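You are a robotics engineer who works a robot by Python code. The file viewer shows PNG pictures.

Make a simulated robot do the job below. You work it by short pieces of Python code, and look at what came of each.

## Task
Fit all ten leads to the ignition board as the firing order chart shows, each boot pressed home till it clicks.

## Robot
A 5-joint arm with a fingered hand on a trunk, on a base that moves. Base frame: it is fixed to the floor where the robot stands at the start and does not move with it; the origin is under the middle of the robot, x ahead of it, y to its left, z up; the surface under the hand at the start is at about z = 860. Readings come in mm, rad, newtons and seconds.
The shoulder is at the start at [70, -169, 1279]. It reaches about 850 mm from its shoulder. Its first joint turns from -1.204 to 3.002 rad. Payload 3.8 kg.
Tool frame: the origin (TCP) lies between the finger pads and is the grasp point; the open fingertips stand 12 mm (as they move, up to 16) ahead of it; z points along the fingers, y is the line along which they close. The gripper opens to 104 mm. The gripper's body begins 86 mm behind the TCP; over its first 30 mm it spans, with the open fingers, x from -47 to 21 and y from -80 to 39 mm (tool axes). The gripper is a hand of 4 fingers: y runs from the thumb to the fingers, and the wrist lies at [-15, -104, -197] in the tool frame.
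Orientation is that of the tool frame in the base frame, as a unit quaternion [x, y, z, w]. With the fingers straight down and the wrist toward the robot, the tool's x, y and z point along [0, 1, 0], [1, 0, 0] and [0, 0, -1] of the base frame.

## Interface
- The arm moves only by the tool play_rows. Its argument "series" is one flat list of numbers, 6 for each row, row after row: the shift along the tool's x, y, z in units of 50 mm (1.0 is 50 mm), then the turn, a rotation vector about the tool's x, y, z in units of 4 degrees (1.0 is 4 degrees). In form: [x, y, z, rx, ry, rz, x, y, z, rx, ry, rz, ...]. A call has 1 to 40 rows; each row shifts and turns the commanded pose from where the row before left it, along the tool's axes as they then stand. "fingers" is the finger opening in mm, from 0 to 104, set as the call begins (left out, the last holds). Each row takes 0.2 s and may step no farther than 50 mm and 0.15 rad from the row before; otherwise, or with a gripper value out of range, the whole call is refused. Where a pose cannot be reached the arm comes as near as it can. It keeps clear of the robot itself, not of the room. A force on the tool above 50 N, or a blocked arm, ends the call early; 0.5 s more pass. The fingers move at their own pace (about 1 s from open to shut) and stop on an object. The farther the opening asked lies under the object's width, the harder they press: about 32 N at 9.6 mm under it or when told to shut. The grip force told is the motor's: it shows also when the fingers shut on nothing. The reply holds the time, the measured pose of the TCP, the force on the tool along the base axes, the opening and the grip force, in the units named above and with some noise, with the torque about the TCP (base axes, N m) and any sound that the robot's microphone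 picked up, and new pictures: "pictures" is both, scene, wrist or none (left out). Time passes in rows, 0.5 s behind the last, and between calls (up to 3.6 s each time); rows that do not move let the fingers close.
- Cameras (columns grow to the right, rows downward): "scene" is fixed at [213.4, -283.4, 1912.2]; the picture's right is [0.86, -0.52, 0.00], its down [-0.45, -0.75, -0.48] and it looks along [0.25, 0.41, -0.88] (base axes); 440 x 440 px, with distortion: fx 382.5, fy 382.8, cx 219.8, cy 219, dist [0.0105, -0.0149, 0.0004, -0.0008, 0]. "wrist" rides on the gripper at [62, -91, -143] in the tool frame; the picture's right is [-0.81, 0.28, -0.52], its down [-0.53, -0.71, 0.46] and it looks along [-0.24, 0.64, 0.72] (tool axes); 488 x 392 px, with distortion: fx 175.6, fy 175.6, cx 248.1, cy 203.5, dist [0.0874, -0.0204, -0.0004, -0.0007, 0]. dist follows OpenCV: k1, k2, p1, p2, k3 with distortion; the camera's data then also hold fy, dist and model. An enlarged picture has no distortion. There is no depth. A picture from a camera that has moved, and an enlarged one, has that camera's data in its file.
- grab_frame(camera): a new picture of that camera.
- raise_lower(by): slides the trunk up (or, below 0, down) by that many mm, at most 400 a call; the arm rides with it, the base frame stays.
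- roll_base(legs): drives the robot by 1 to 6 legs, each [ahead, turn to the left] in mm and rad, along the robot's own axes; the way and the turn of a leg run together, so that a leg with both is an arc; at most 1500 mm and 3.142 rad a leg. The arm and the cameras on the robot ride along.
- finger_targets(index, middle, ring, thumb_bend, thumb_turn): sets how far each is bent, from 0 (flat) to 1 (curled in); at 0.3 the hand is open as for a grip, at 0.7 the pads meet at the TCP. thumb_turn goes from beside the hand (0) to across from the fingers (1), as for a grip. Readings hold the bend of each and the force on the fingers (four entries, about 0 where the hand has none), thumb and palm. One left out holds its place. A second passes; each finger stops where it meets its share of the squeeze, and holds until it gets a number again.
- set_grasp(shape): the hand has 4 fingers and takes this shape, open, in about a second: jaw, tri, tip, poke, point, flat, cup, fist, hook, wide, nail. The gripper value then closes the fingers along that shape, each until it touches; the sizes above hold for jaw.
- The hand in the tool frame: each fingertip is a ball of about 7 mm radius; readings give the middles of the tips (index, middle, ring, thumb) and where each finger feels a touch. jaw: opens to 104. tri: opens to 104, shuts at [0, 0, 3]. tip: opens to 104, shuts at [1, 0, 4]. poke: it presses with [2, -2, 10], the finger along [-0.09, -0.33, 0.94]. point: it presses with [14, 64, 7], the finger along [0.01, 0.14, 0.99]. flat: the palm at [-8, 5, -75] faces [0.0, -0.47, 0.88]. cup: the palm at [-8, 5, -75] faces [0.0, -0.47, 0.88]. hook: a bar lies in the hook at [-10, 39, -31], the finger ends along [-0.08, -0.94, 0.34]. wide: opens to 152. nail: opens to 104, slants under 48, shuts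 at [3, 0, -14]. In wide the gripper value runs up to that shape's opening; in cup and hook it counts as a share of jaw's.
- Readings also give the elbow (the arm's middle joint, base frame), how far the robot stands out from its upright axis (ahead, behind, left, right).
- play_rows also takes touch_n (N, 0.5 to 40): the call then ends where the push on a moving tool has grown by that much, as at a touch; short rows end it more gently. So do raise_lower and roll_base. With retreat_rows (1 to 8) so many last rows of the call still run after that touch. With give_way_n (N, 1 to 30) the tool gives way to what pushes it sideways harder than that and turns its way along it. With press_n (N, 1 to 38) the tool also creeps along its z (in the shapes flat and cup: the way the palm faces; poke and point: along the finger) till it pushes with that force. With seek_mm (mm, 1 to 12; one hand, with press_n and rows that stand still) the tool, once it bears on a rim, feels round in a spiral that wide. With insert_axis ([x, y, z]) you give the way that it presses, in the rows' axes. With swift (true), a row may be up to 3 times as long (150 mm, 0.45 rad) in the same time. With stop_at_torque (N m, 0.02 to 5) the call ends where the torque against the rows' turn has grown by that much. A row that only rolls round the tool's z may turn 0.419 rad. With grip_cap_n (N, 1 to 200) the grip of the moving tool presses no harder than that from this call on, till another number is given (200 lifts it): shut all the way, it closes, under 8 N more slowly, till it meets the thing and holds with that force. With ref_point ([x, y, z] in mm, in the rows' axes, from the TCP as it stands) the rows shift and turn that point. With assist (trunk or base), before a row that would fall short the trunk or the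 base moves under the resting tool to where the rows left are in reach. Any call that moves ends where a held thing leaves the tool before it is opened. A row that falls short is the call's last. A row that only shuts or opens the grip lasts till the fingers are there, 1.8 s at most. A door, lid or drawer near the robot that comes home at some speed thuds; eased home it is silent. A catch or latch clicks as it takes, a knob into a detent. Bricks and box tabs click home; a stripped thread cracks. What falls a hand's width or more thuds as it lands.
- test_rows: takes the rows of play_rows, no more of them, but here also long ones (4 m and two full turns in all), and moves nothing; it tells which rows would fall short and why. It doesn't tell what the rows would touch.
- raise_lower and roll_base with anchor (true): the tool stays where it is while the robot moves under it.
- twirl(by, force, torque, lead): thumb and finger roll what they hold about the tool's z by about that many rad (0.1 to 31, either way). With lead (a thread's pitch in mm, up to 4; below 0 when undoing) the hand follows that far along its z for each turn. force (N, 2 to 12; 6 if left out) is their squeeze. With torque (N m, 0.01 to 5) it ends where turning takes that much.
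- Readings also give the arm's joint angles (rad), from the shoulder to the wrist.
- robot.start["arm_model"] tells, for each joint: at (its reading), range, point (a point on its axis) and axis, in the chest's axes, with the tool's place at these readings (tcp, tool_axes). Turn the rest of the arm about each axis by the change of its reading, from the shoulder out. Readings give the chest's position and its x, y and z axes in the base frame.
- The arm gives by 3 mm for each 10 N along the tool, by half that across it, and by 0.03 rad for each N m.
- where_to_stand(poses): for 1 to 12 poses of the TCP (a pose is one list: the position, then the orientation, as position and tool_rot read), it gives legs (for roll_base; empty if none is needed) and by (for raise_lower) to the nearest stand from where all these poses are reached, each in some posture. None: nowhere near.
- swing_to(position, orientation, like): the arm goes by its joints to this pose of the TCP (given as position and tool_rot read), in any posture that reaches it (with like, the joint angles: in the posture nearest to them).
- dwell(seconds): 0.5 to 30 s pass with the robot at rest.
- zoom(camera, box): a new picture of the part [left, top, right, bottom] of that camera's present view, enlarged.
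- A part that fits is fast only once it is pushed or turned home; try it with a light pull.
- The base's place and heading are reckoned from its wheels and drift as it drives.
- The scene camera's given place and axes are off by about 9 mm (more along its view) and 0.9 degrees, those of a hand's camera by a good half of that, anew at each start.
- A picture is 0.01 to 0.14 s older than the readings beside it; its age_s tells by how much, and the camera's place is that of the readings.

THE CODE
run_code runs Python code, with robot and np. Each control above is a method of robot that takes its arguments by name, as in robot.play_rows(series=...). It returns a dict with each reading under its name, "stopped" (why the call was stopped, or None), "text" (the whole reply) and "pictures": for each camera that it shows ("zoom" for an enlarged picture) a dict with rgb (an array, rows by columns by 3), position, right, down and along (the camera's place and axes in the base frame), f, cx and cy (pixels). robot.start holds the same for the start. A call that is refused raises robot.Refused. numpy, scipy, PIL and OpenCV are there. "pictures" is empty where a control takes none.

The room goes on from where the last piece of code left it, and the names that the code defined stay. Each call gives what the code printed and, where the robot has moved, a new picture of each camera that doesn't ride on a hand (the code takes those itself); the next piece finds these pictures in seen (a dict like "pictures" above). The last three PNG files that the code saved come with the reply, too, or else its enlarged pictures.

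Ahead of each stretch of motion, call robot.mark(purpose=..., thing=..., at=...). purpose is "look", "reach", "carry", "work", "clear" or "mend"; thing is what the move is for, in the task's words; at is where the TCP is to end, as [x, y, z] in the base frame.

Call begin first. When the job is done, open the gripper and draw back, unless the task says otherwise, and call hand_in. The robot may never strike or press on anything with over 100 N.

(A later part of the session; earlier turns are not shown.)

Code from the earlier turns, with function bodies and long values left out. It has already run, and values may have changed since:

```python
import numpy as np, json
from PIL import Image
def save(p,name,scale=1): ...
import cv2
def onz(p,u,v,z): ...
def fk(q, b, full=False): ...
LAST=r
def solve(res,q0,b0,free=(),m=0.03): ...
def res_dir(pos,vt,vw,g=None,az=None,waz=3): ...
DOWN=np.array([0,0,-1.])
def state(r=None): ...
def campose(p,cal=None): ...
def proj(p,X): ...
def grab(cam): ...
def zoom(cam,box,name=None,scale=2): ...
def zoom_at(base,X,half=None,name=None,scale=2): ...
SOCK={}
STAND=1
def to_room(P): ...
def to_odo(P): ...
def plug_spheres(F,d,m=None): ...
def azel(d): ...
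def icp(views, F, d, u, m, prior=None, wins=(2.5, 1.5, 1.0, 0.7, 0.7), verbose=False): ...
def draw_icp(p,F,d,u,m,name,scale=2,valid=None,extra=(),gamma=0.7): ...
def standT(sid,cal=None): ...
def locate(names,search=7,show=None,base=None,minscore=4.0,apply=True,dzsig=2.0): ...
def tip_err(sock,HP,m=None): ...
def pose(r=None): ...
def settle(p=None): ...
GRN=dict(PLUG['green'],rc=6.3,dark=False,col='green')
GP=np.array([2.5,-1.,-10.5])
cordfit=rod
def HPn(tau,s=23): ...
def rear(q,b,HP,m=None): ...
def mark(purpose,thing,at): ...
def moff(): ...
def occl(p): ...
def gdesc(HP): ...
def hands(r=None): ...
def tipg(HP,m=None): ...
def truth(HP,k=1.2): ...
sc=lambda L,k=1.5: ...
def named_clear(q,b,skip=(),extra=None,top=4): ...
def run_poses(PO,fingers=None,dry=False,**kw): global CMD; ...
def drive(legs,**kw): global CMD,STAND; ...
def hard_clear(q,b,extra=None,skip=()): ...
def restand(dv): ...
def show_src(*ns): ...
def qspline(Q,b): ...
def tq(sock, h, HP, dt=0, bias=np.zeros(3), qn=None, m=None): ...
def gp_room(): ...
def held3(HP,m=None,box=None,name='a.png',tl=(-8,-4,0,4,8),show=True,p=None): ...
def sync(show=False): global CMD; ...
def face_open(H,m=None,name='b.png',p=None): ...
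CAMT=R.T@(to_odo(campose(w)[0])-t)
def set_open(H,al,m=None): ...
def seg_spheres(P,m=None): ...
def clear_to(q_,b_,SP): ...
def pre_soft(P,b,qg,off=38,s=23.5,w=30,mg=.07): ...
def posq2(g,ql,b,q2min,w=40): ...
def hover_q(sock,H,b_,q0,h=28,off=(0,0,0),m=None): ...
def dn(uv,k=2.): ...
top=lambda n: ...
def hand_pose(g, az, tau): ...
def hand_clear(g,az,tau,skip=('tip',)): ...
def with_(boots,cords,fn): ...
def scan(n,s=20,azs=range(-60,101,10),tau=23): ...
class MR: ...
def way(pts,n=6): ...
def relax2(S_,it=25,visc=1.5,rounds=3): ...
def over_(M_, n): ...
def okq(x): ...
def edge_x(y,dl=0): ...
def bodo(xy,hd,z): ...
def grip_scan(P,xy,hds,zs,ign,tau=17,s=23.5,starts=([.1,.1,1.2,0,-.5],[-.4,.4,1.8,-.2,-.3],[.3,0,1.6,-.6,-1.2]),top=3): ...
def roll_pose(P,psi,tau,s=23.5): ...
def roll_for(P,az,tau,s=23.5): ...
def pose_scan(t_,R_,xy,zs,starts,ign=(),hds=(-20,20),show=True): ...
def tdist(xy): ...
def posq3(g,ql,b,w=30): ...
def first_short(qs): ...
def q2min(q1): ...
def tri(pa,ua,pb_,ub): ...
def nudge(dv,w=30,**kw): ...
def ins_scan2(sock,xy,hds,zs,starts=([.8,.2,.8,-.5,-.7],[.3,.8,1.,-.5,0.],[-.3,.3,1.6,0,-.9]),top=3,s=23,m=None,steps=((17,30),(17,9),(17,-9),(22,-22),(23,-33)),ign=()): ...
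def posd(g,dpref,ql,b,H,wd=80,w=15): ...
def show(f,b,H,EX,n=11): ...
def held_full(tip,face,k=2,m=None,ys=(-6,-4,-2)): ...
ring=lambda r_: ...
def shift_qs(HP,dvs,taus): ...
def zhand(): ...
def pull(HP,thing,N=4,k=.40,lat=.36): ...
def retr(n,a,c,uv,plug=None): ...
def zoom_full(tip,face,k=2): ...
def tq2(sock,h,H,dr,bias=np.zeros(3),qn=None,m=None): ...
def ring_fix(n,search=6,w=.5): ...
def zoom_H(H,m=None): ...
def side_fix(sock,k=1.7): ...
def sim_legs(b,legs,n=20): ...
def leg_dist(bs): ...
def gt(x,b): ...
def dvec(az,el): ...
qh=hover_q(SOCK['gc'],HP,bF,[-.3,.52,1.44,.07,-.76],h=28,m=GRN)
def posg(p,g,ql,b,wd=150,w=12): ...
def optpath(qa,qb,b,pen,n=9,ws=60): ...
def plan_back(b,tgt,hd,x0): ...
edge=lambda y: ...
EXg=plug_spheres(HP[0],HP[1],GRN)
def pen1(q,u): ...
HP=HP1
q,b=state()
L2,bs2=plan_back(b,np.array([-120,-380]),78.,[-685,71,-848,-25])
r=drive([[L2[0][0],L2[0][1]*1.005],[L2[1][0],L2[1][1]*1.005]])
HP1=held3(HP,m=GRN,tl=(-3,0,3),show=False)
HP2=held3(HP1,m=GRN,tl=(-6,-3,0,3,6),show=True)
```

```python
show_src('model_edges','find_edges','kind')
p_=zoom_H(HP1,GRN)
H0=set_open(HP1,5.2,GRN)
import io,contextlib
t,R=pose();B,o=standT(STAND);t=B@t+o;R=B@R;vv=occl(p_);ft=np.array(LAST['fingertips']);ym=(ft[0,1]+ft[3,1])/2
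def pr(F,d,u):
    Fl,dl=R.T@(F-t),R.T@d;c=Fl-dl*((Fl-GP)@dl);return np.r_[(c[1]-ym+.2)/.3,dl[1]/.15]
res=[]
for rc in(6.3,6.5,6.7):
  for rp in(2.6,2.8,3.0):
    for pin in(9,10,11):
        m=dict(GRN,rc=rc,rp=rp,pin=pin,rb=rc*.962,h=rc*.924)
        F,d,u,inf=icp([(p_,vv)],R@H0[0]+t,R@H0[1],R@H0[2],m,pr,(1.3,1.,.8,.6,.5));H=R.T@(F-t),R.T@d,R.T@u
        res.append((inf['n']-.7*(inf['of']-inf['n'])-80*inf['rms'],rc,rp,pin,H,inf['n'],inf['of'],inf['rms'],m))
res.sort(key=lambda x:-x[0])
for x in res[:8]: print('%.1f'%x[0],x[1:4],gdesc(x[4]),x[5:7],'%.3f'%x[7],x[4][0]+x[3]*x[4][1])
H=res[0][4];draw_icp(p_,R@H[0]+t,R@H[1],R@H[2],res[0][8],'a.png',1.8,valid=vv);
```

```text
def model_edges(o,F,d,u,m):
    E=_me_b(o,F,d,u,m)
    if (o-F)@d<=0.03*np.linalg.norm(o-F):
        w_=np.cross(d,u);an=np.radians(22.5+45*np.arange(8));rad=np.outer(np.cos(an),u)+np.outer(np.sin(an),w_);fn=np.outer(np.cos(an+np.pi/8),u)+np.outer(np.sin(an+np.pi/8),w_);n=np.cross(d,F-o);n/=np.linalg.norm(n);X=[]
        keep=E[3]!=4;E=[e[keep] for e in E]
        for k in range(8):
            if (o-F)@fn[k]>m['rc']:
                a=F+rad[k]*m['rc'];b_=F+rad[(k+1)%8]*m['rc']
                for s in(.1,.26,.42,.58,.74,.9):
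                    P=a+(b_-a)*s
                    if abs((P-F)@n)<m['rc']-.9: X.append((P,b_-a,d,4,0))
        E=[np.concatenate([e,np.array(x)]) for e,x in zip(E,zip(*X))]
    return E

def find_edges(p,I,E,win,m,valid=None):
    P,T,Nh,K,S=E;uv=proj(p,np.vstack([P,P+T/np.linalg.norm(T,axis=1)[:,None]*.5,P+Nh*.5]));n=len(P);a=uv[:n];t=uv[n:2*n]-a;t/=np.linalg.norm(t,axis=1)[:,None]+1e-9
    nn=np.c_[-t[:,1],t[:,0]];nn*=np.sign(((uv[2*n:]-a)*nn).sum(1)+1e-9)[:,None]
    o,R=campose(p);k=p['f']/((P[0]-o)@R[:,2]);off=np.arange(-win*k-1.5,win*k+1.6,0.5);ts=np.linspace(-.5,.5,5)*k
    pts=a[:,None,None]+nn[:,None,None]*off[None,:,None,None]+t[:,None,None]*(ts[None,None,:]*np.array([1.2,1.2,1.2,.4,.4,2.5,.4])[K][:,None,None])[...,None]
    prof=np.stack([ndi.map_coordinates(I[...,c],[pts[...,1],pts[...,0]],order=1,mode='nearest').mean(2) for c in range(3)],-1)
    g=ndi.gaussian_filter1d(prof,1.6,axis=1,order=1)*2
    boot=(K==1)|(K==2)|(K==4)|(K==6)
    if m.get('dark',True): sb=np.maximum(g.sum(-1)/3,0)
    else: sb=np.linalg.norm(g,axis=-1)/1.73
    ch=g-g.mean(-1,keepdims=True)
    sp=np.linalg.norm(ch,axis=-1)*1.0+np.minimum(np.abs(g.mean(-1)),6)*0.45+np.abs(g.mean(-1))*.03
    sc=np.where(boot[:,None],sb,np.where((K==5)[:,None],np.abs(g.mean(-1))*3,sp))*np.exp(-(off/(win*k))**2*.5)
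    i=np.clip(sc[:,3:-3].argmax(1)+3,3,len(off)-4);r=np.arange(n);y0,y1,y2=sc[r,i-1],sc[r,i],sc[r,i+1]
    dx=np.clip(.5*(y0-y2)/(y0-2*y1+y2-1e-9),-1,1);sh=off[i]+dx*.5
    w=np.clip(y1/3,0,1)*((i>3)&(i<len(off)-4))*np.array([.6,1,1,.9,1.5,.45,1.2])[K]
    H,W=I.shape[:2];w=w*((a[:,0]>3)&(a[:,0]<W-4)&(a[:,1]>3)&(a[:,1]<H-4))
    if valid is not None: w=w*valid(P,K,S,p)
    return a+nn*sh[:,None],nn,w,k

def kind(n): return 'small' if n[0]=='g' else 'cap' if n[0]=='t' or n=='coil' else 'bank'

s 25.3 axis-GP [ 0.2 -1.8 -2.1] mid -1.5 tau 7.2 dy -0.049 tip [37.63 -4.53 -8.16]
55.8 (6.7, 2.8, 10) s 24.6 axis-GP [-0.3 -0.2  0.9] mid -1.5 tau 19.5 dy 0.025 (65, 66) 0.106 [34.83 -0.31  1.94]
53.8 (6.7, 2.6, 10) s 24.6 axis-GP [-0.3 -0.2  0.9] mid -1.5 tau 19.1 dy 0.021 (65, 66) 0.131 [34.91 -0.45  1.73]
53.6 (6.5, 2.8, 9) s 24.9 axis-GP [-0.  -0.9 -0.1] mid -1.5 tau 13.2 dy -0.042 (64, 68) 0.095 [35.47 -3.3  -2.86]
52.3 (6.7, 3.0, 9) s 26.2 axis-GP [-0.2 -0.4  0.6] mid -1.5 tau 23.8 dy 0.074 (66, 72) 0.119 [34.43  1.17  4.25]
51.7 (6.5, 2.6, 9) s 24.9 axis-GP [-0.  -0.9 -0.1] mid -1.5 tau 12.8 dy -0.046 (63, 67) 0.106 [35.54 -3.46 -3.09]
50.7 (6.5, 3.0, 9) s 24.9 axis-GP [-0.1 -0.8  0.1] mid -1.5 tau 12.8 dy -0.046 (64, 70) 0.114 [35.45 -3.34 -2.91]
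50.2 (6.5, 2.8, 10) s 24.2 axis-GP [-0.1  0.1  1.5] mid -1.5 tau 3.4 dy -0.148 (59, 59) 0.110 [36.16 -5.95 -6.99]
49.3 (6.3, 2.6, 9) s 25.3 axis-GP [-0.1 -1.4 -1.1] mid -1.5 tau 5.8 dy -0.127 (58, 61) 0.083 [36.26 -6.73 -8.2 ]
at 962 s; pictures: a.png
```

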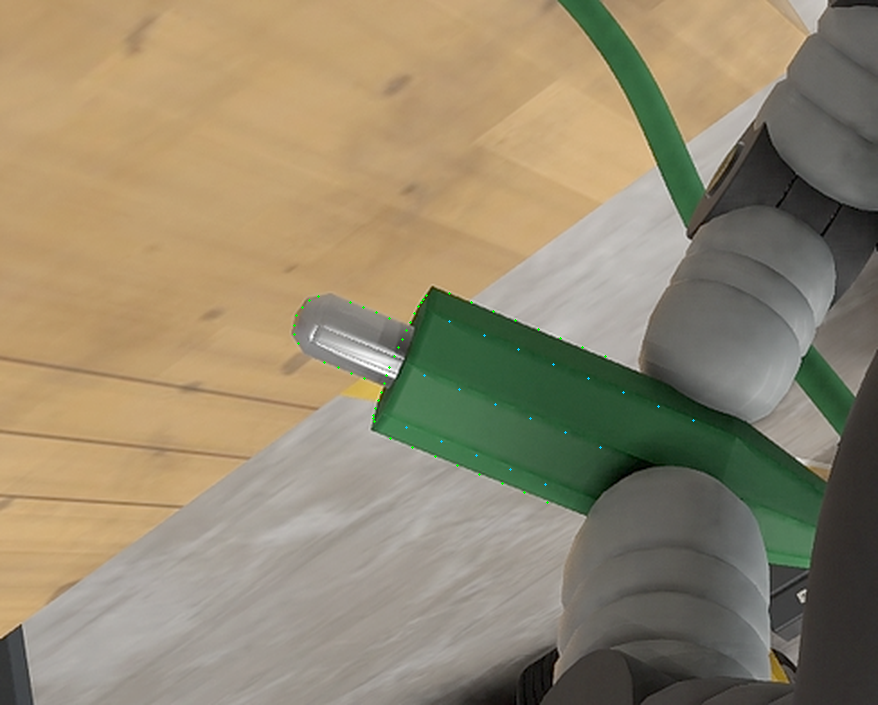

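```python
GRN.update(rc=6.55,rp=2.8,pin=10.,rb=6.3,h=6.05)
def fitH(H0,m,p=None,al=None,ysig=.3,yoff=-.1,name='a.png'):
    p=p or zoom_H(H0,m);t,R=pose();B,o=standT(STAND);t=B@t+o;R=B@R;vv=occl(p);ft=np.array(LAST['fingertips']);ym=(ft[0,1]+ft[3,1])/2;O=campose(p)[0]
    def pr(F,d,u):
        Fl,dl=R.T@(F-t),R.T@d;c=Fl-dl*((Fl-GP)@dl);v=(O-F)/np.linalg.norm(O-F)
        return np.r_[(c[1]-ym-yoff)/ysig,dl[1]/.15,0 if al is None else (np.degrees(np.arcsin(v@d))-al)/.4]
    F,d,u,inf=icp([(p,vv)],R@H0[0]+t,R@H0[1],R@H0[2],m,pr,(1.3,1.,.8,.6,.5));H=R.T@(F-t),R.T@d,R.T@u
    print(gdesc(H),'tip',H[0]+m['pin']*H[1],'fit %d/%d %.3f'%(inf['n'],inf['of'],inf['rms']))
    if name: draw_icp(p,F,d,u,m,name,1.8,valid=vv)
    return H
HP=fitH(H0,GRN,p_,al=5.)
q,b=state();print(SOCK['gc'],SOCK['gm'])
for ta in(8,12,15,18,21,24,27):
    row=[];qq=qh
    for h in(12,3,-3,-10):
        H=HPn(ta,24.8);qq,_,e=solve(res_dir(to_odo(SOCK['gc'])+[0,0,h],H[1],DOWN,g=tipg(H,GRN)),qq,b,m=.06);row.append(named_clear(qq,b,('tip',),None,1)[0])
    print(ta,round(azel(fk(qq,b)[1][:,2])[0]),row)
```

```text
s 24.5 axis-GP [-0.2  0.1  1.5] mid -1.5 tau 9.3 dy -0.085 tip [36.21 -3.82 -3.48] fit 48/57 0.071
[358.79 -34.17 922.25] [367.15 -97.24 922.21]
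8 46 [(-4, 'cam', 'bankR'), (-2, 'cam', 'bankR'), (-1, 'cam', 'bankR'), (-4, 'thenar', 'mod')]
12 45 [(6, 'cam', 'bankR'), (4, 'cam', 'bankR'), (4, 'cam', 'bankR'), (-1, 'thenar', 'mod')]
15 44 [(14, 'cam', 'bankR'), (11, 'cam', 'bankR'), (9, 'thenar', 'mod'), (2, 'thenar', 'mod')]
18 43 [(19, 'curl', 'cordRc'), (18, 'thenar', 'mod'), (12, 'thenar', 'mod'), (5, 'thenar', 'mod')]
21 41 [(16, 'curl', 'cordRc'), (18, 'curl', 'cordRc'), (15, 'thenar', 'mod'), (8, 'thenar', 'mod')]
24 39 [(13, 'curl', 'cordRc'), (15, 'curl', 'cordRc'), (16, 'curl', 'cordRc'), (11, 'thenar', 'mod')]
27 37 [(10, 'curl', 'cordRc'), (12, 'curl', 'cordRc'), (12, 'curl', 'cordRc'), (13, 'curl', 'cordRc')]
at 962 s; pictures: a.png
```

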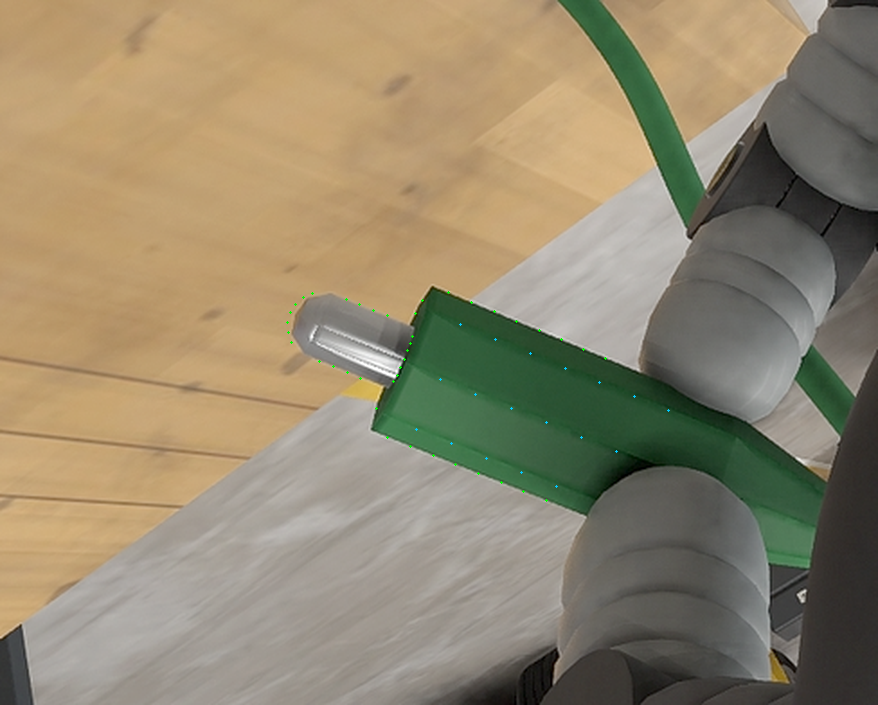

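```python
O_=CAMT;v_=(HP[0]-O_)/np.linalg.norm(HP[0]-O_)
def at_y(H,y):
    v=(H[0]-CAMT)/np.linalg.norm(H[0]-CAMT);c=H[0]-H[1]*((H[0]-GP)@H[1]);k=(y-(c-GP)[1])/v[1];return (H[0]+k*v,H[1],H[2])
HP=at_y(HP,-1.1);print(gdesc(HP),tipg(HP,GRN))
show_src('HARD','_old') if True else None
B_=standT(STAND)[0]
def tipq(p,d,qn,b,H=None,m=None):
    H=H or HP;return solve(res_dir(to_odo(np.array(p,float)),H[1],B_.T@d,g=tipg(H,m or GRN)),qn,b,m=.05)
def tilt(az,a): return -dvec(az,90-a)
def simcord(qs,b,H,T=None,ell=80,mp=180):
    out=[]
    for x in qs:
        P0_,d0_=rear(x,b,H,GRN);P0_=to_room(P0_);d0_=standT(STAND)[0]@d0_
        X,T=cordfit(P0_,d0_,ell,mp,L=225,N=20,init=T,dirh=d0_*[1,1,0]/np.linalg.norm(d0_[:2])*.4,m=GRN,rcord=2.2);out.append(X)
    return out,T
def camz(x,b): t_,R_=fk(x,b);return to_room(t_+R_@CAMT)
for p,az_,a_ in [((290,-10,990),160,25),((300,-20,970),160,20),((320,-28,960),160,15),((340,-32,945),160,8)]:
    x,_,e=tipq(p,tilt(az_,a_),qh,b);Xs,T=simcord([x],b,HP);X=Xs[0];print(p,x,'%.1f'%e,'cam',camz(x,b).round(),'z',np.round(azel(B_@fk(x,b)[1][:,2])),'free rear',X[20].round(),'tip',X[-1].round(),named_clear(x,b,(),EXg,2))
```

```text
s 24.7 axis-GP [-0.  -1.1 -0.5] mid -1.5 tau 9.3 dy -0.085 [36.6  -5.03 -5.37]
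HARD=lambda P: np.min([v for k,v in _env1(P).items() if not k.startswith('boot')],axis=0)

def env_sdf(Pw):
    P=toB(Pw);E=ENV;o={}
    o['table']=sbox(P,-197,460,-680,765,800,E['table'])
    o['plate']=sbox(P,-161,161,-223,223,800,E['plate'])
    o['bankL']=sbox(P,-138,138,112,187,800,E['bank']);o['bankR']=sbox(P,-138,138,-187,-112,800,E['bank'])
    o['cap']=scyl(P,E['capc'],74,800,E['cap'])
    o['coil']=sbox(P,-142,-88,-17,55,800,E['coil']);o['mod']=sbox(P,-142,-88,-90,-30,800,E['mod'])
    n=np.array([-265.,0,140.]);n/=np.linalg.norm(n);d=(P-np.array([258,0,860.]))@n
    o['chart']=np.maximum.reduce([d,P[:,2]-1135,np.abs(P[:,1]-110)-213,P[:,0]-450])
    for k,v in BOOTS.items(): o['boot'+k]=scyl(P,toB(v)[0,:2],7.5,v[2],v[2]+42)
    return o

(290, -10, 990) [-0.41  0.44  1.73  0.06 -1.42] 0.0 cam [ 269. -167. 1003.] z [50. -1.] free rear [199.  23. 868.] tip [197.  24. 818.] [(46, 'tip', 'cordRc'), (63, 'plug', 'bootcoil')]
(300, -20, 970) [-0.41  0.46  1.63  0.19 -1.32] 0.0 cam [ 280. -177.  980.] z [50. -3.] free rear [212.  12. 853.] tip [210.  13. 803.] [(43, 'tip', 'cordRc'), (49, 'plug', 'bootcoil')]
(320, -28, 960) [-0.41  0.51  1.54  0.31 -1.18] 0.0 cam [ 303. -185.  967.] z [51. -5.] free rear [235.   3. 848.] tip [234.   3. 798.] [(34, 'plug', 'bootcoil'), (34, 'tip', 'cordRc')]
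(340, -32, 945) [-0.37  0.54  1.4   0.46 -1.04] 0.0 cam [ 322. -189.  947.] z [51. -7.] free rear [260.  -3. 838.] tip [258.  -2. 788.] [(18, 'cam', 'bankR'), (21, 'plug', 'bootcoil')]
at 962 s; pictures: none, as the robot has not moved
```

```python
def go_ease(f,n=12,tail=0,**kw):
    sync();q,b=state();U=np.arange(1,n+1)/n;Ss=.75*(3*U**2-2*U**3)+.25*U;off=moff()
    PO=[fk(f(s),b) for s in Ss];PO=[(t+off*(1-s),R) for (t,R),s in zip(PO,Ss)];r=run_poses(PO+[PO[-1]]*tail,**kw)
    if not kw.get('dry'): sync()
    return r
sync();q,b=state()
qA,_,e=tipq((300,-18,982),tilt(160,22),qh,b);print(qA,e)
fA=qspline([q,(q+qA)/2,qA],b);show(fA,b,HP,EXg,6)
Xs,T=simcord([fA(s) for s in np.linspace(0,1,6)],b,HP);print([X[-1].round() for X in Xs])
mark('carry','green lead',fk(qA,b)[0]);r=go_ease(fA,14);hands()
w=grab('wrist');save(w,'w.png',1.5)
al,a0,ds=face_open(HP,GRN);HP1=fitH(HP,GRN,al=al,yoff=.4)
```

```text
[-0.42  0.48  1.69  0.13 -1.33] 2.128675580688031e-06
0.00 [ 235.   83. 1132.] [-0.04  0.19  2.1  -1.05 -1.89] z 42 d [-43. -44.] [(142, 'plug', 'cordL1c'), (145, 'plug', 'cordRc')]
0.20 [ 251.   76. 1103.] [-0.11  0.25  2.02 -0.81 -1.78] z 42 d [-41. -48.] [(115, 'plug', 'cordL1c'), (119, 'thenar', 'cordRc')]
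0.40 [ 264.   62. 1076.] [-0.19  0.31  1.93 -0.57 -1.66] z 43 d [-38. -53.] [(91, 'thenar', 'cordRc'), (99, 'plug', 'cordL1c')]
0.60 [ 275.   43. 1052.] [-0.27  0.36  1.85 -0.33 -1.55] z 44 d [-33. -58.] [(62, 'tip', 'cordRc'), (88, 'plug', 'bootcoil')]
0.80 [ 282.   18. 1031.] [-0.35  0.42  1.77 -0.1  -1.44] z 47 d [-27. -63.] [(39, 'tip', 'cordRc'), (63, 'plug', 'bootcoil')]
1.00 [ 287.  -13. 1014.] [-0.42  0.48  1.69  0.13 -1.33] z 51 d [-20. -68.] [(40, 'tip', 'cordRc'), (52, 'plug', 'bootcoil')]
[array([174., 139., 912.]), array([188., 130., 887.]), array([198., 113., 864.]), array([204.,  88., 844.]), array([208.,  55., 826.]), array([209.,  15., 813.])]
t965 pos[ 304.6    1.3 1015.2] q[-0.42  0.48  1.69  0.14 -1.33] b(-118.6 -370.0 77.96 z1467.6) F[0.9, -1.1, 0.9] gap6.0 ff6.3  
   rows 14 err [ 0.5 -0.4 -0.5] [-0.1  0.1  0. ]
  tips [4.1, 9.8, -13.1] [3.4, -12.8, -15.4] ff [5.7, 0.0, 0.1, 0.0, 5.3, 0.0] touch [[2.4, 3.4, -12.1], [2.4, -8.2, -13.0]] M [-0.04, -0.02, -0.03]
face opens 0.6 (model 4.7) shift 0.56 rms 0.090 n 32
s 25.1 axis-GP [-0.3  0.3  1.6] mid -1.5 tau 11.5 dy -0.006 tip [36.53 -0.95 -1.91] fit 60/67 0.090
at 965 s; pictures: scene, w.png, b.png, a.png
```

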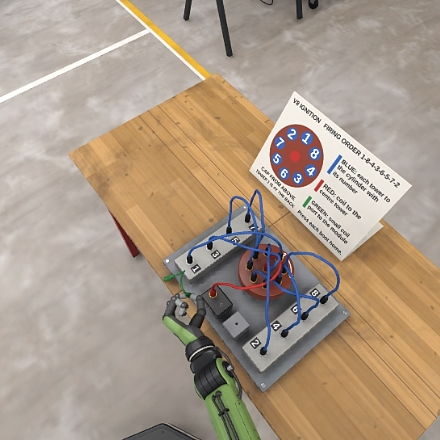

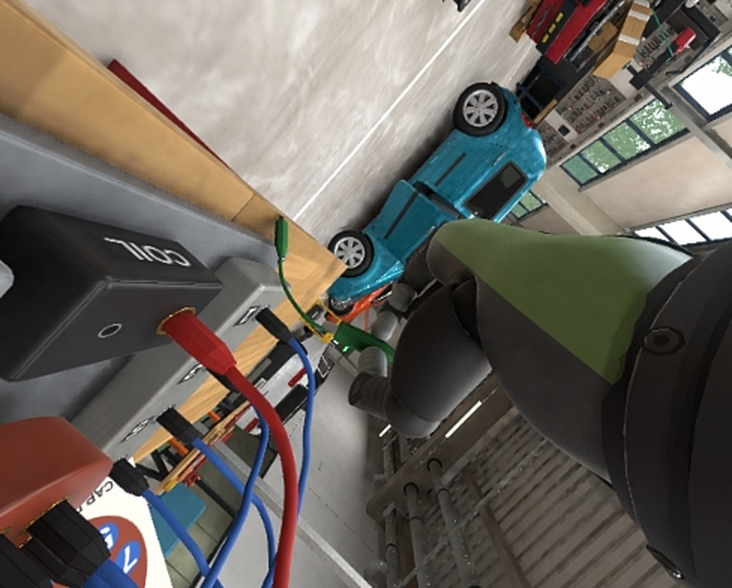

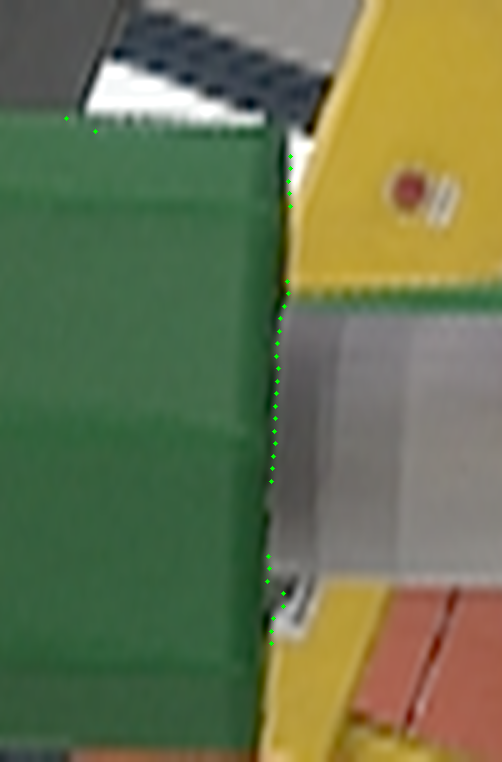

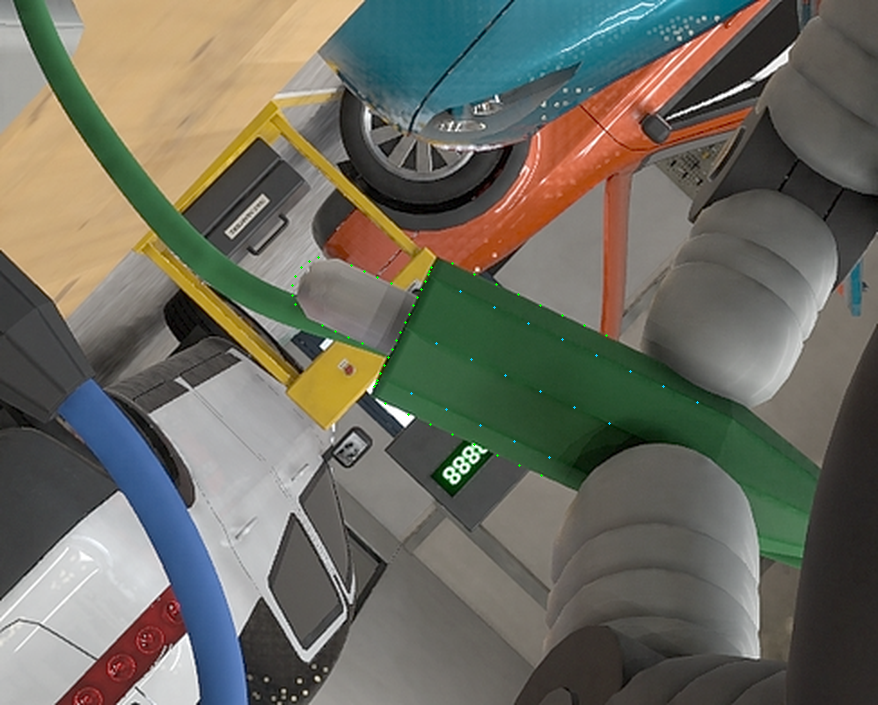

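```python
HP=at_y(HP1,-1.1);print(gdesc(HP),tipg(HP,GRN))
s=grab('scene');w=grab('wrist')
ps=zoom('scene',[150,255,230,335]);pw=zoom('wrist',[140,120,260,216])
t,R=pose();ft=np.array(LAST['fingertips'])
im=np.ascontiguousarray(cv2.resize(ps['rgb'].astype(np.uint8),None,fx=2,fy=2,interpolation=cv2.INTER_CUBIC))
for X in [to_room(t+R@ft[0]),to_room(t+R@ft[3]),to_room(t+R@tipg(HP,GRN)),to_room(t+R@(HP[0]-40*HP[1])),SOCK['gc'],SOCK['coil']]:
    u,v=(proj(ps,X)[0]+.5)*2-.5;cv2.drawMarker(im,(int(u),int(v)),(255,0,255),cv2.MARKER_CROSS,14,1);print(X,u,v)
Image.fromarray(im).save('a.png');save(pw,'b.png',1.6)
im=np.ascontiguousarray(cv2.resize(w['rgb'].astype(np.uint8),None,fx=2,fy=2,interpolation=cv2.INTER_CUBIC))
for n in ['gc','coil','c1','c3','gm']:
    u,v=(proj(w,SOCK[n])[0]+.5)*2-.5;cv2.drawMarker(im,(int(u),int(v)),(255,0,255),cv2.MARKER_CROSS,14,1);print(n,u,v)
Image.fromarray(im).save('c.png')
```

```text
s 25.1 axis-GP [ 0.1 -1.1 -0.5] mid -1.5 tau 11.5 dy -0.006 [36.95 -2.31 -3.98]
[ 277.74  -10.65 1010.66] 409.9046563794782 523.5369081956828
[ 293.07  -25.95 1017.55] 503.2315813515611 538.3695367426441
[298.7  -17.58 981.99] 516.1021951382057 539.9861335491194
[ 283.07  -15.17 1029.42] 435.05568888292566 503.37528305257956
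[358.79 -34.17 922.25] 782.511908768336 544.5948992070925
[354.12   1.49 922.25] 690.8943485654212 430.1255362231482
gc 187.83682778122989 439.78697146684124
coil 258.77353793345526 428.38569876616884
c1 354.94537181413637 417.8960756679066
c3 295.2011332453399 480.31516104862305
gm -114.13577882274313 488.9402181488688
at 965 s; pictures: a.png, b.png, c.png
```

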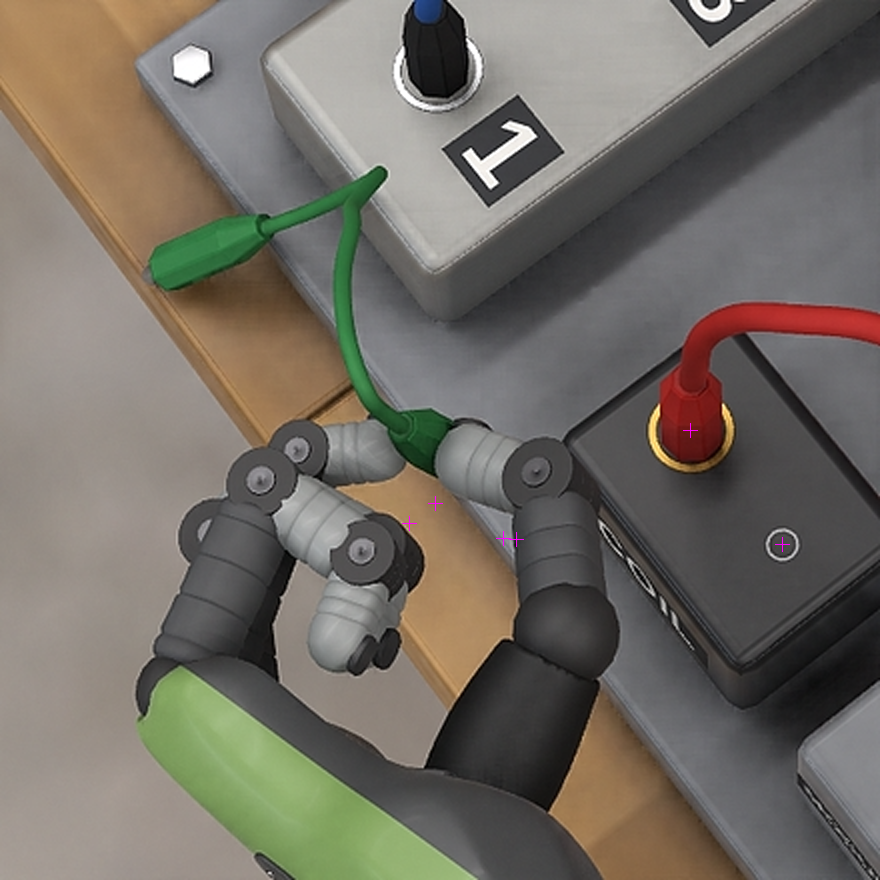

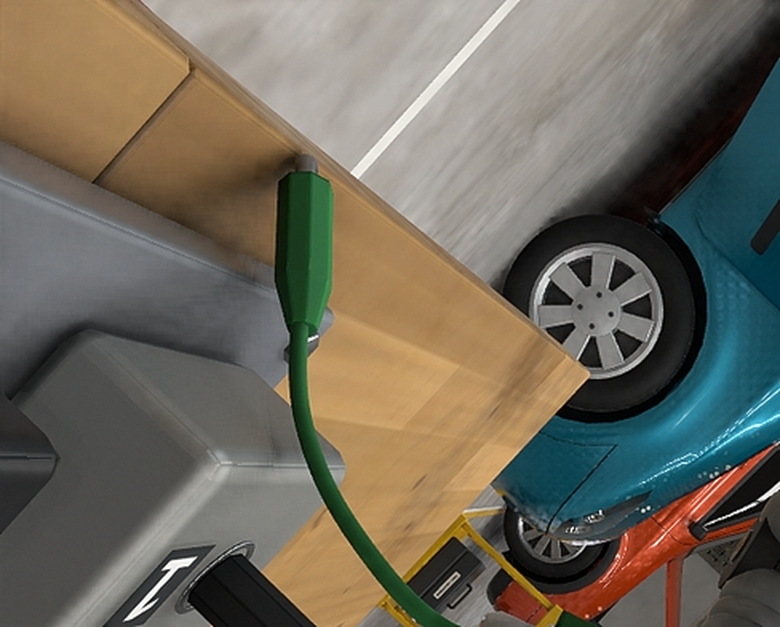

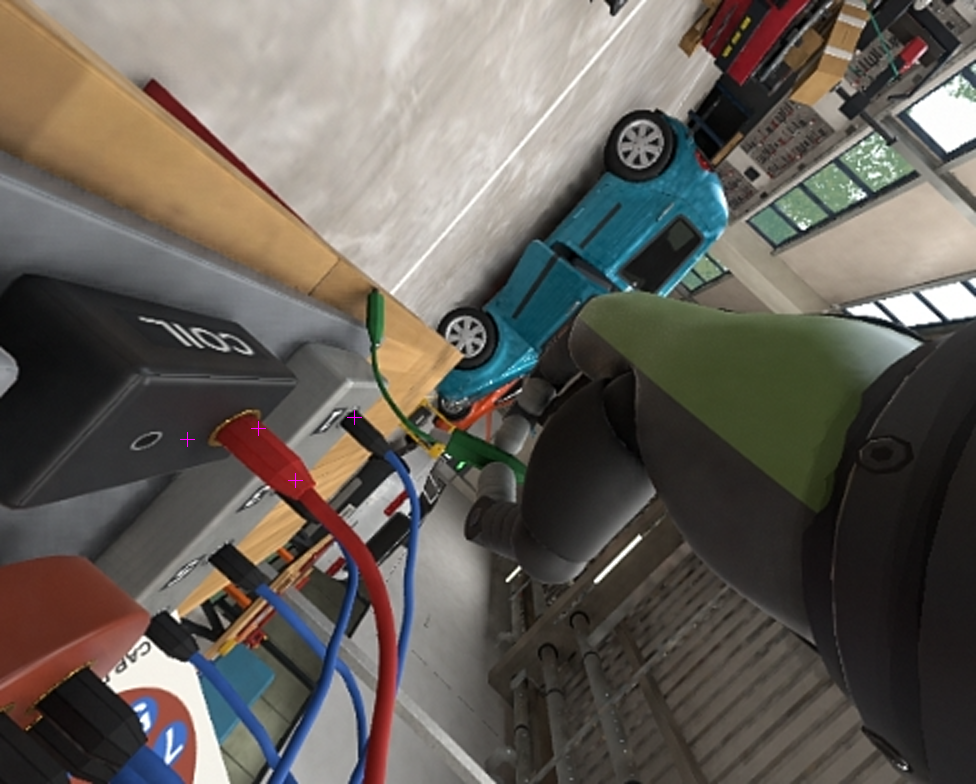

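```python
t,R=pose();Xp=to_room(t+R@(HP[0]-40*HP[1]));Xo=onz(ps,*sc((397,424),2),Xp[2]);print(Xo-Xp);restand(Xo-Xp)
show_src('ringfit')
x=locate(['gc','coil'],search=7,show='c.png',dzsig=.6,minscore=2.5,apply=False)
o_=ring_fix('gc',7)
save(o_[3],'b.png',1.5)
print('free tip',tri(ps,sc((145,275),2),pw,sc((306,155),1.6)),onz(ps,*sc((145,275),2),861),'rear',tri(ps,sc((268,226),2),pw,sc((300,327),1.6)))
```

```text
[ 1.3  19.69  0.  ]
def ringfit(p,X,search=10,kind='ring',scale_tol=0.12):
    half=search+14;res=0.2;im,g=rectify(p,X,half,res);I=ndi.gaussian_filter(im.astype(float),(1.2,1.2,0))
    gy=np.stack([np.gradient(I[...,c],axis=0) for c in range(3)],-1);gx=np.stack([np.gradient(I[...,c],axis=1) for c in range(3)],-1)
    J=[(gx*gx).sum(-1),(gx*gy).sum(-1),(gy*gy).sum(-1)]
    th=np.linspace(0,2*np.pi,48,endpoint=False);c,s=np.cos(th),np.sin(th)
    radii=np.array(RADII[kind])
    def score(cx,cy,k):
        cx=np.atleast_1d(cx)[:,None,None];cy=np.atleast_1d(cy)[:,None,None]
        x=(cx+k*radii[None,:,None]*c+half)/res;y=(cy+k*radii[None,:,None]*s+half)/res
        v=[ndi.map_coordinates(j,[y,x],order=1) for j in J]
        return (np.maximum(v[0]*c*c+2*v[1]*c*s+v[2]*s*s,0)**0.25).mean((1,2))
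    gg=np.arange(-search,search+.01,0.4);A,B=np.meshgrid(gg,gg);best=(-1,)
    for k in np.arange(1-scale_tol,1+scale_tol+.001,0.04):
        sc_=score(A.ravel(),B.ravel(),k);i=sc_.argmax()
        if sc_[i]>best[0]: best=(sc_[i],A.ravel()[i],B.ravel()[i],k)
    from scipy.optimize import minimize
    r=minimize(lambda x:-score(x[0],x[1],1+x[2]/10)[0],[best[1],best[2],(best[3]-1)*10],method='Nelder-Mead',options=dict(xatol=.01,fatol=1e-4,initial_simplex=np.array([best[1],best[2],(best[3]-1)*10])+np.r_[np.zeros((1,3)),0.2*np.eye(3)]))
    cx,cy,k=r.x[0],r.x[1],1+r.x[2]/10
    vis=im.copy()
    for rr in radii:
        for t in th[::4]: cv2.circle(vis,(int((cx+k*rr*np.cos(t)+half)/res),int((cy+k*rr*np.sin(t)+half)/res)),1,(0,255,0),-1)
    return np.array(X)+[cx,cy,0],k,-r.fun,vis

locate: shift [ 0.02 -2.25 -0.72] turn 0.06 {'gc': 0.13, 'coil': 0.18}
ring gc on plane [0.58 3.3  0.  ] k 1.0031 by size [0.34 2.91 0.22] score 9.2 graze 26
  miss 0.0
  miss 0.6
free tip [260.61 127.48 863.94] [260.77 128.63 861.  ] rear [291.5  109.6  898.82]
at 965 s; pictures: c.png, b.png
```

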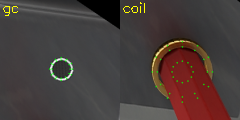

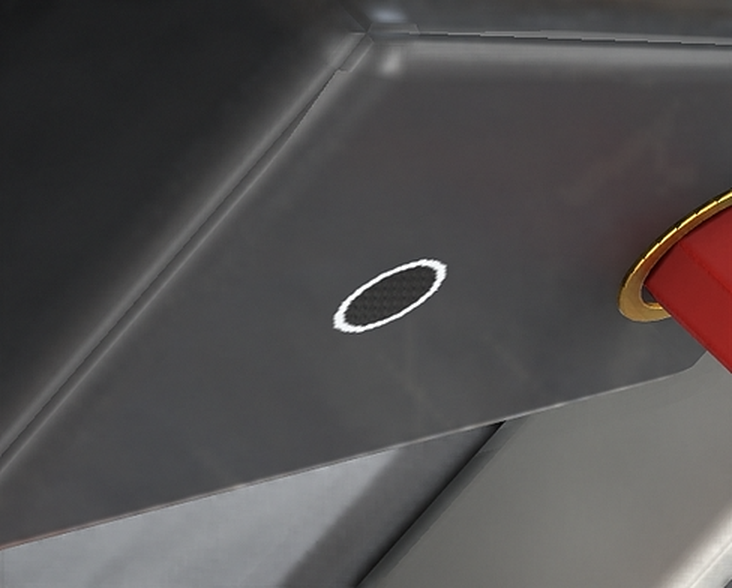

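```python
restand(-(o_[0]+o_[1])/2+SOCK['gc']);print(ring_fix('gc',4)[0])
sync();q,b=state();H=truth(HP);EXg=plug_spheres(HP[0],HP[1],GRN);B_=standT(STAND)[0]
qB=tq(SOCK['gc'],12,H,3.5,qn=qh,m=GRN)
qM,_,e=tipq(SOCK['gc']+[-22,3,36],tilt(150,8),qB,b,H)
fB=qspline([q,qM,qB],b);show(fB,b,HP,EXg,7)
print([hard_clear(fB(s),b,EXg) for s in np.linspace(0,1,9)])
```

```text
ring gc on plane [0.12 0.21 0.  ] k 1.0038 by size [-0.17 -0.27  0.27] score 9.0 graze 26
[358.92 -33.97 922.25]
0.00 [ 288.    3. 1013.] [-0.42  0.48  1.69  0.14 -1.33] z 51 d [ -9. -71.] [(31, 'tip', 'cordRc'), (48, 'plug', 'bootcoil')]
0.17 [ 300.   -8. 1008.] [-0.45  0.53  1.66  0.18 -1.23] z 51 d [-12. -74.] [(27, 'tip', 'cordRc'), (38, 'plug', 'bootcoil')]
0.33 [ 312.  -18. 1003.] [-0.47  0.58  1.64  0.23 -1.14] z 52 d [-16. -77.] [(26, 'tip', 'cordRc'), (32, 'plug', 'bootcoil')]
0.50 [324. -26. 997.] [-0.47  0.61  1.6   0.27 -1.05] z 52 d [-23. -80.] [(27, 'plug', 'bootcoil'), (27, 'plug', 'cordRc')]
0.67 [337. -30. 989.] [-0.46  0.63  1.54  0.32 -0.97] z 52 d [-36. -83.] [(23, 'plug', 'bootcoil'), (25, 'plug', 'cordRc')]
0.83 [349. -31. 979.] [-0.44  0.62  1.47  0.36 -0.91] z 51 d [-63. -86.] [(20, 'plug', 'bootcoil'), (20, 'tip', 'cordRc')]
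1.00 [360. -31. 967.] [-0.4   0.61  1.39  0.41 -0.84] z 50 d [-126.  -86.] [(9, 'cam', 'bankR'), (10, 'plug', 'coil')]
[(48, 'plug', 'bootcoil'), (40, 'plug', 'bootcoil'), (34, 'plug', 'bootcoil'), (31, 'plug', 'bootcoil'), (27, 'plug', 'bootcoil'), (24, 'plug', 'bootcoil'), (21, 'plug', 'bootcoil'), (18, 'cam', 'bankR'), (9, 'cam', 'bankR')]
at 965 s; pictures: scene, 3490_zoom.png
```

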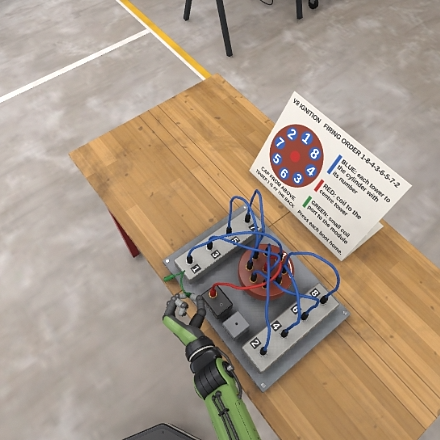

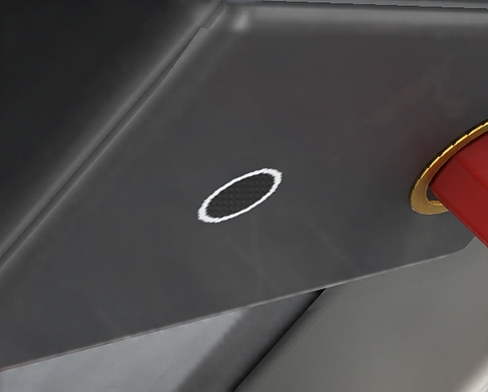

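```python
for dt_ in(5,7.5,10,12.5):
    print(dt_,[(h,named_clear(tq(SOCK['gc'],h,H,dt_,qn=qh,m=GRN),b,(),None,2)) for h in(11,0,-4)])
for ta in(19,22,25):
    Hn=HPn(ta,24.5);x=tq(SOCK['gc'],-11,Hn,0,qn=qh,m=GRN);print(ta,named_clear(x,b,(),None,3))
```

```text
5 [(11, [(9, 'tip', 'bootcoil'), (12, 'tip', 'cordRc')]), (0, [(8, 'cam', 'bankR'), (8, 'tip', 'bootcoil')]), (-4, [(7, 'cam', 'bankR'), (8, 'thenar', 'mod')])]
7.5 [(11, [(7, 'tip', 'bootcoil'), (10, 'tip', 'cordRc')]), (0, [(6, 'tip', 'bootcoil'), (11, 'tip', 'cordRc')]), (-4, [(6, 'tip', 'bootcoil'), (10, 'thenar', 'mod')])]
10 [(11, [(5, 'tip', 'bootcoil'), (8, 'tip', 'cordRc')]), (0, [(4, 'tip', 'bootcoil'), (9, 'tip', 'cordRc')]), (-4, [(4, 'tip', 'bootcoil'), (10, 'tip', 'cordRc')])]
12.5 [(11, [(2, 'tip', 'bootcoil'), (6, 'tip', 'cordRc')]), (0, [(2, 'tip', 'bootcoil'), (7, 'tip', 'cordRc')]), (-4, [(2, 'tip', 'bootcoil'), (8, 'curl', 'cordRc')])]
19 [(3, 'thenar', 'mod'), (10, 'tip', 'bootcoil'), (13, 'tip', 'coil')]
22 [(6, 'thenar', 'mod'), (9, 'tip', 'bootcoil'), (13, 'tip', 'coil')]
25 [(8, 'tip', 'bootcoil'), (9, 'thenar', 'mod'), (13, 'tip', 'coil')]
at 965 s; pictures: none, as the robot has not moved
```

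```python
sync();q,b=state()
qB=tq(SOCK['gc'],11,H,6,qn=qh,m=GRN)
qM,_,e=tipq(SOCK['gc']+[-22,2,36],tilt(130,7),qB,b,H)
fB=qspline([q,qM,qB],b);print(min(hard_clear(fB(s),b,EXg) for s in np.linspace(0,1,13)))
mark('carry','green lead to small coil port',fk(qB,b)[0]);r=go_ease(fB,12,tail=1);hands()
al,a0,ds=face_open(HP,GRN,name=None);HP1=fitH(HP,GRN,al=al,yoff=.4)
o_=ring_fix('gc',4)
print('tip-socket',tip_err(SOCK['gc'],truth(at_y(HP1,-1.1)),GRN),tip_err(SOCK['gc'],HP1,GRN))
s=grab('scene');ps=zoom('scene',[160,255,240,335],'b.png',2);w=grab('wrist');pw=zoom_at(w,SOCK['gc']+[0,0,12],41,'c.png',1.8)
```

```text
(8, 'tip', 'bootcoil')
t968 pos[376.2 -34.9 964.5] q[-0.4   0.61  1.42  0.35 -0.81] b(-118.6 -371.1 77.96 z1467.0) F[-0.8, 0.0, 0.1] gap5.7 ff6.3  
   rows 13 err [-0.2  0.4 -1. ] [ 0.  -0.1  0.1]
  tips [4.1, 9.8, -13.1] [3.4, -12.8, -15.4] ff [6.2, 0.1, 0.1, 0.0, 5.9, 0.0] touch [[2.7, 4.4, -12.0], [3.7, -7.9, -12.0]] M [0.04, 0.0, 0.0]
face opens -3.0 (model 0.2) shift -0.31 rms 0.069 n 33
s 24.8 axis-GP [-0.4  0.2  1.5] mid -1.5 tau 15.9 dy -0.005 tip [35.57 -0.99  0.53] fit 58/68 0.086
ring gc on plane [1.47 1.84 0.  ] k 1.0095 by size [1.24 0.34 0.31] score 7.0 graze 11
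tip-socket [3.22 2.97 9.7 ] [3.41 4.16 9.56]
at 968 s; pictures: scene, a.png, b.png, c.png
```

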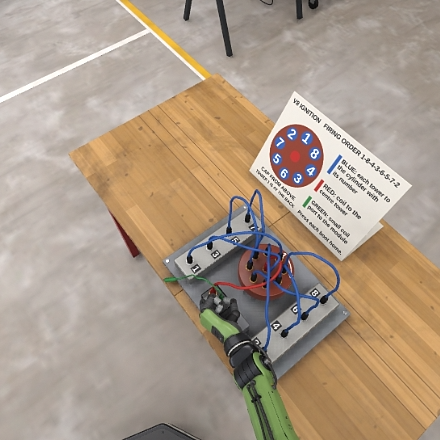

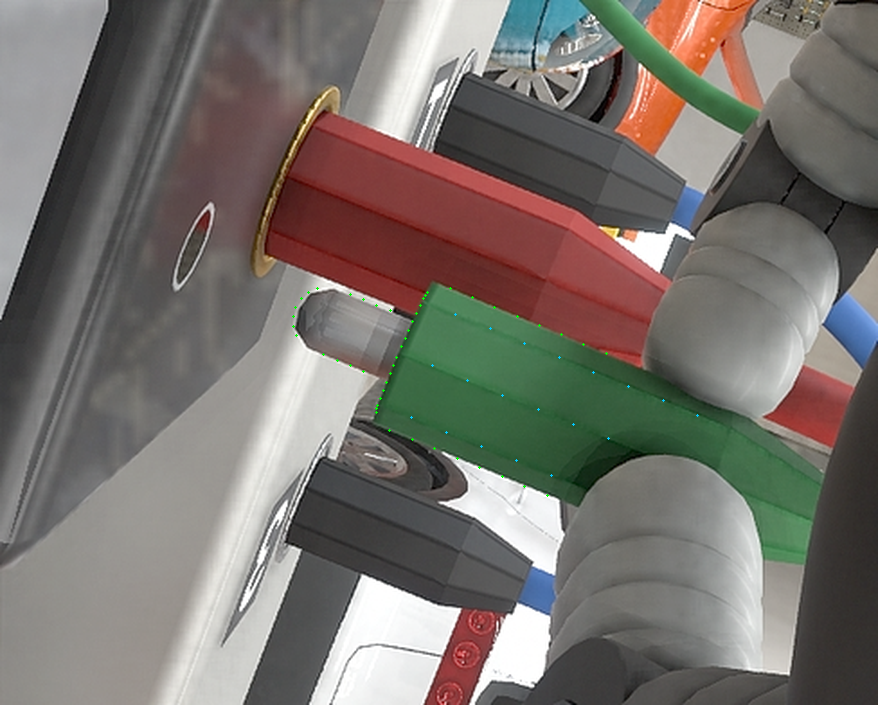

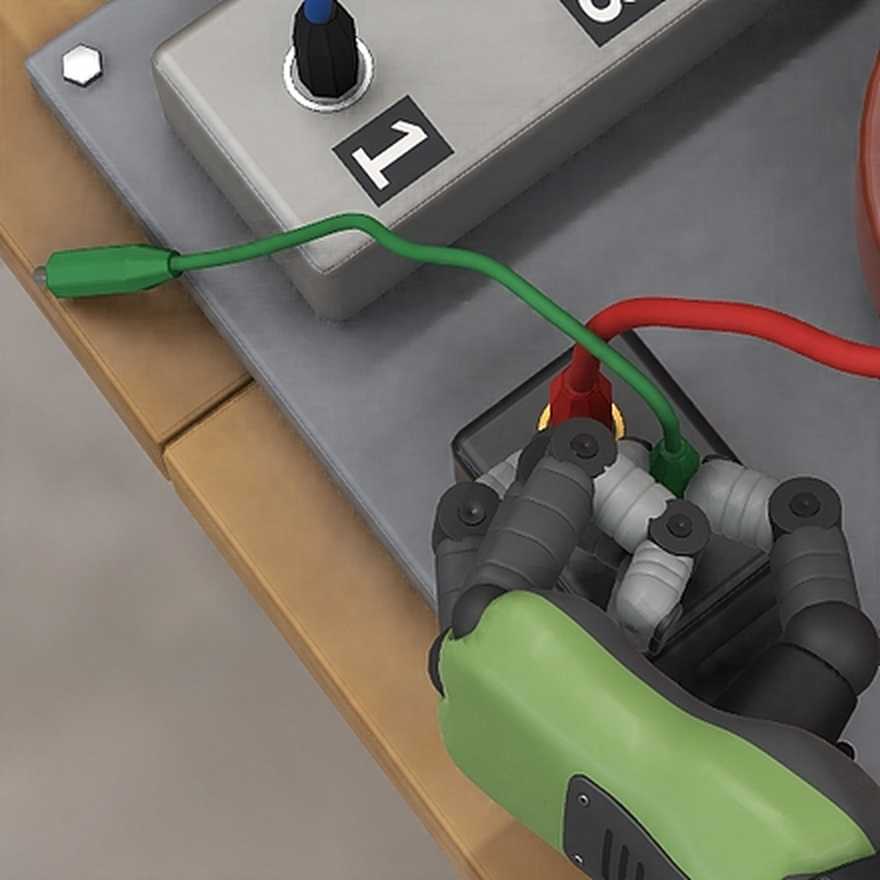

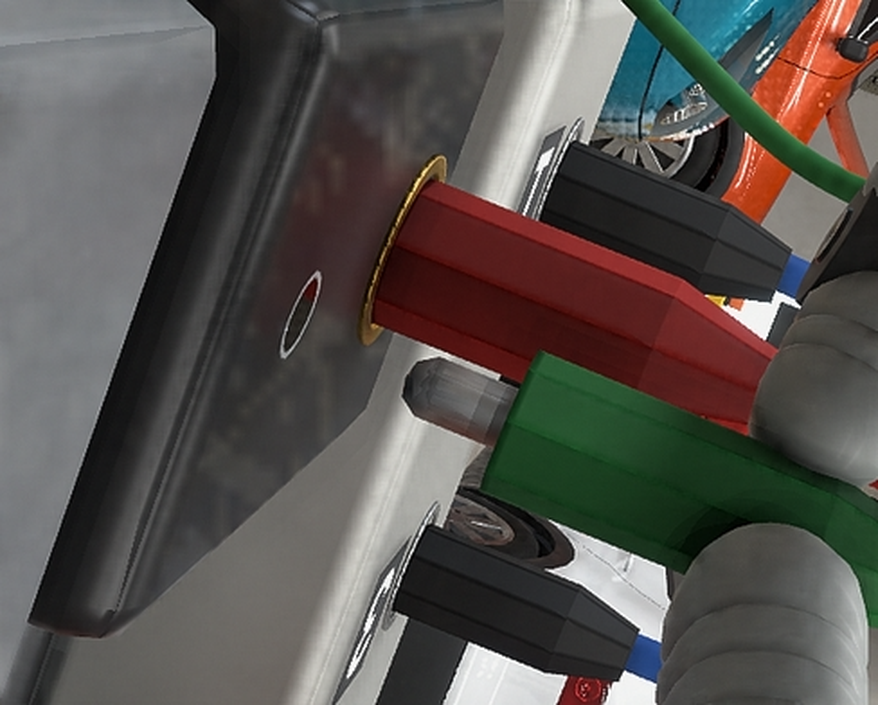

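```python
def draw_boot(p,F,d,u,m,name,k=2,crop=None):
    im=np.ascontiguousarray(cv2.resize((255*(p['rgb']/255.)**.7).astype(np.uint8),None,fx=k,fy=k,interpolation=cv2.INTER_CUBIC));an=np.radians(22.5+45*np.arange(9));rad=np.outer(np.cos(an),u)+np.outer(np.sin(an),np.cross(d,u))
    for s_,r_,c in((0,m['rc'],(255,255,0)),(m['st'],m['rc'],(255,0,255)),(m['L'],m['re'],(0,255,255))):
        for a in(proj(p,F-d*s_+rad*r_)+.5)*k-.5: cv2.circle(im,(int(round(a[0])),int(round(a[1]))),1,c,-1)
    if crop: im=im[crop[1]:crop[3],crop[0]:crop[2]]
    Image.fromarray(im).save(name);return im
def inroom(H):
    t,R=pose();B,o=standT(STAND);return B@(t+R@H[0])+o,B@R@H[1],B@R@H[2]
ps=zoom_at(s,SOCK['gc']+[0,0,40],20)
Hh=at_y(HP1,-.5);F_,d_,u_=inroom(Hh);print(F_-SOCK['gc'],d_)
draw_boot(ps,F_,d_,u_,GRN,'a.png',4,(500,450,1300,1250));
print((proj(ps,F_-d_*40)+.5)*4-.5-[500,450],(proj(ps,SOCK['gc'])+.5)*4-.5-[500,450])
```

```text
[ 3.37  3.07 19.66] [-0.02 -0.02 -1.  ]
[[408.49 233.43]] [[379.27 627.07]]
at 968 s; pictures: a.png
```

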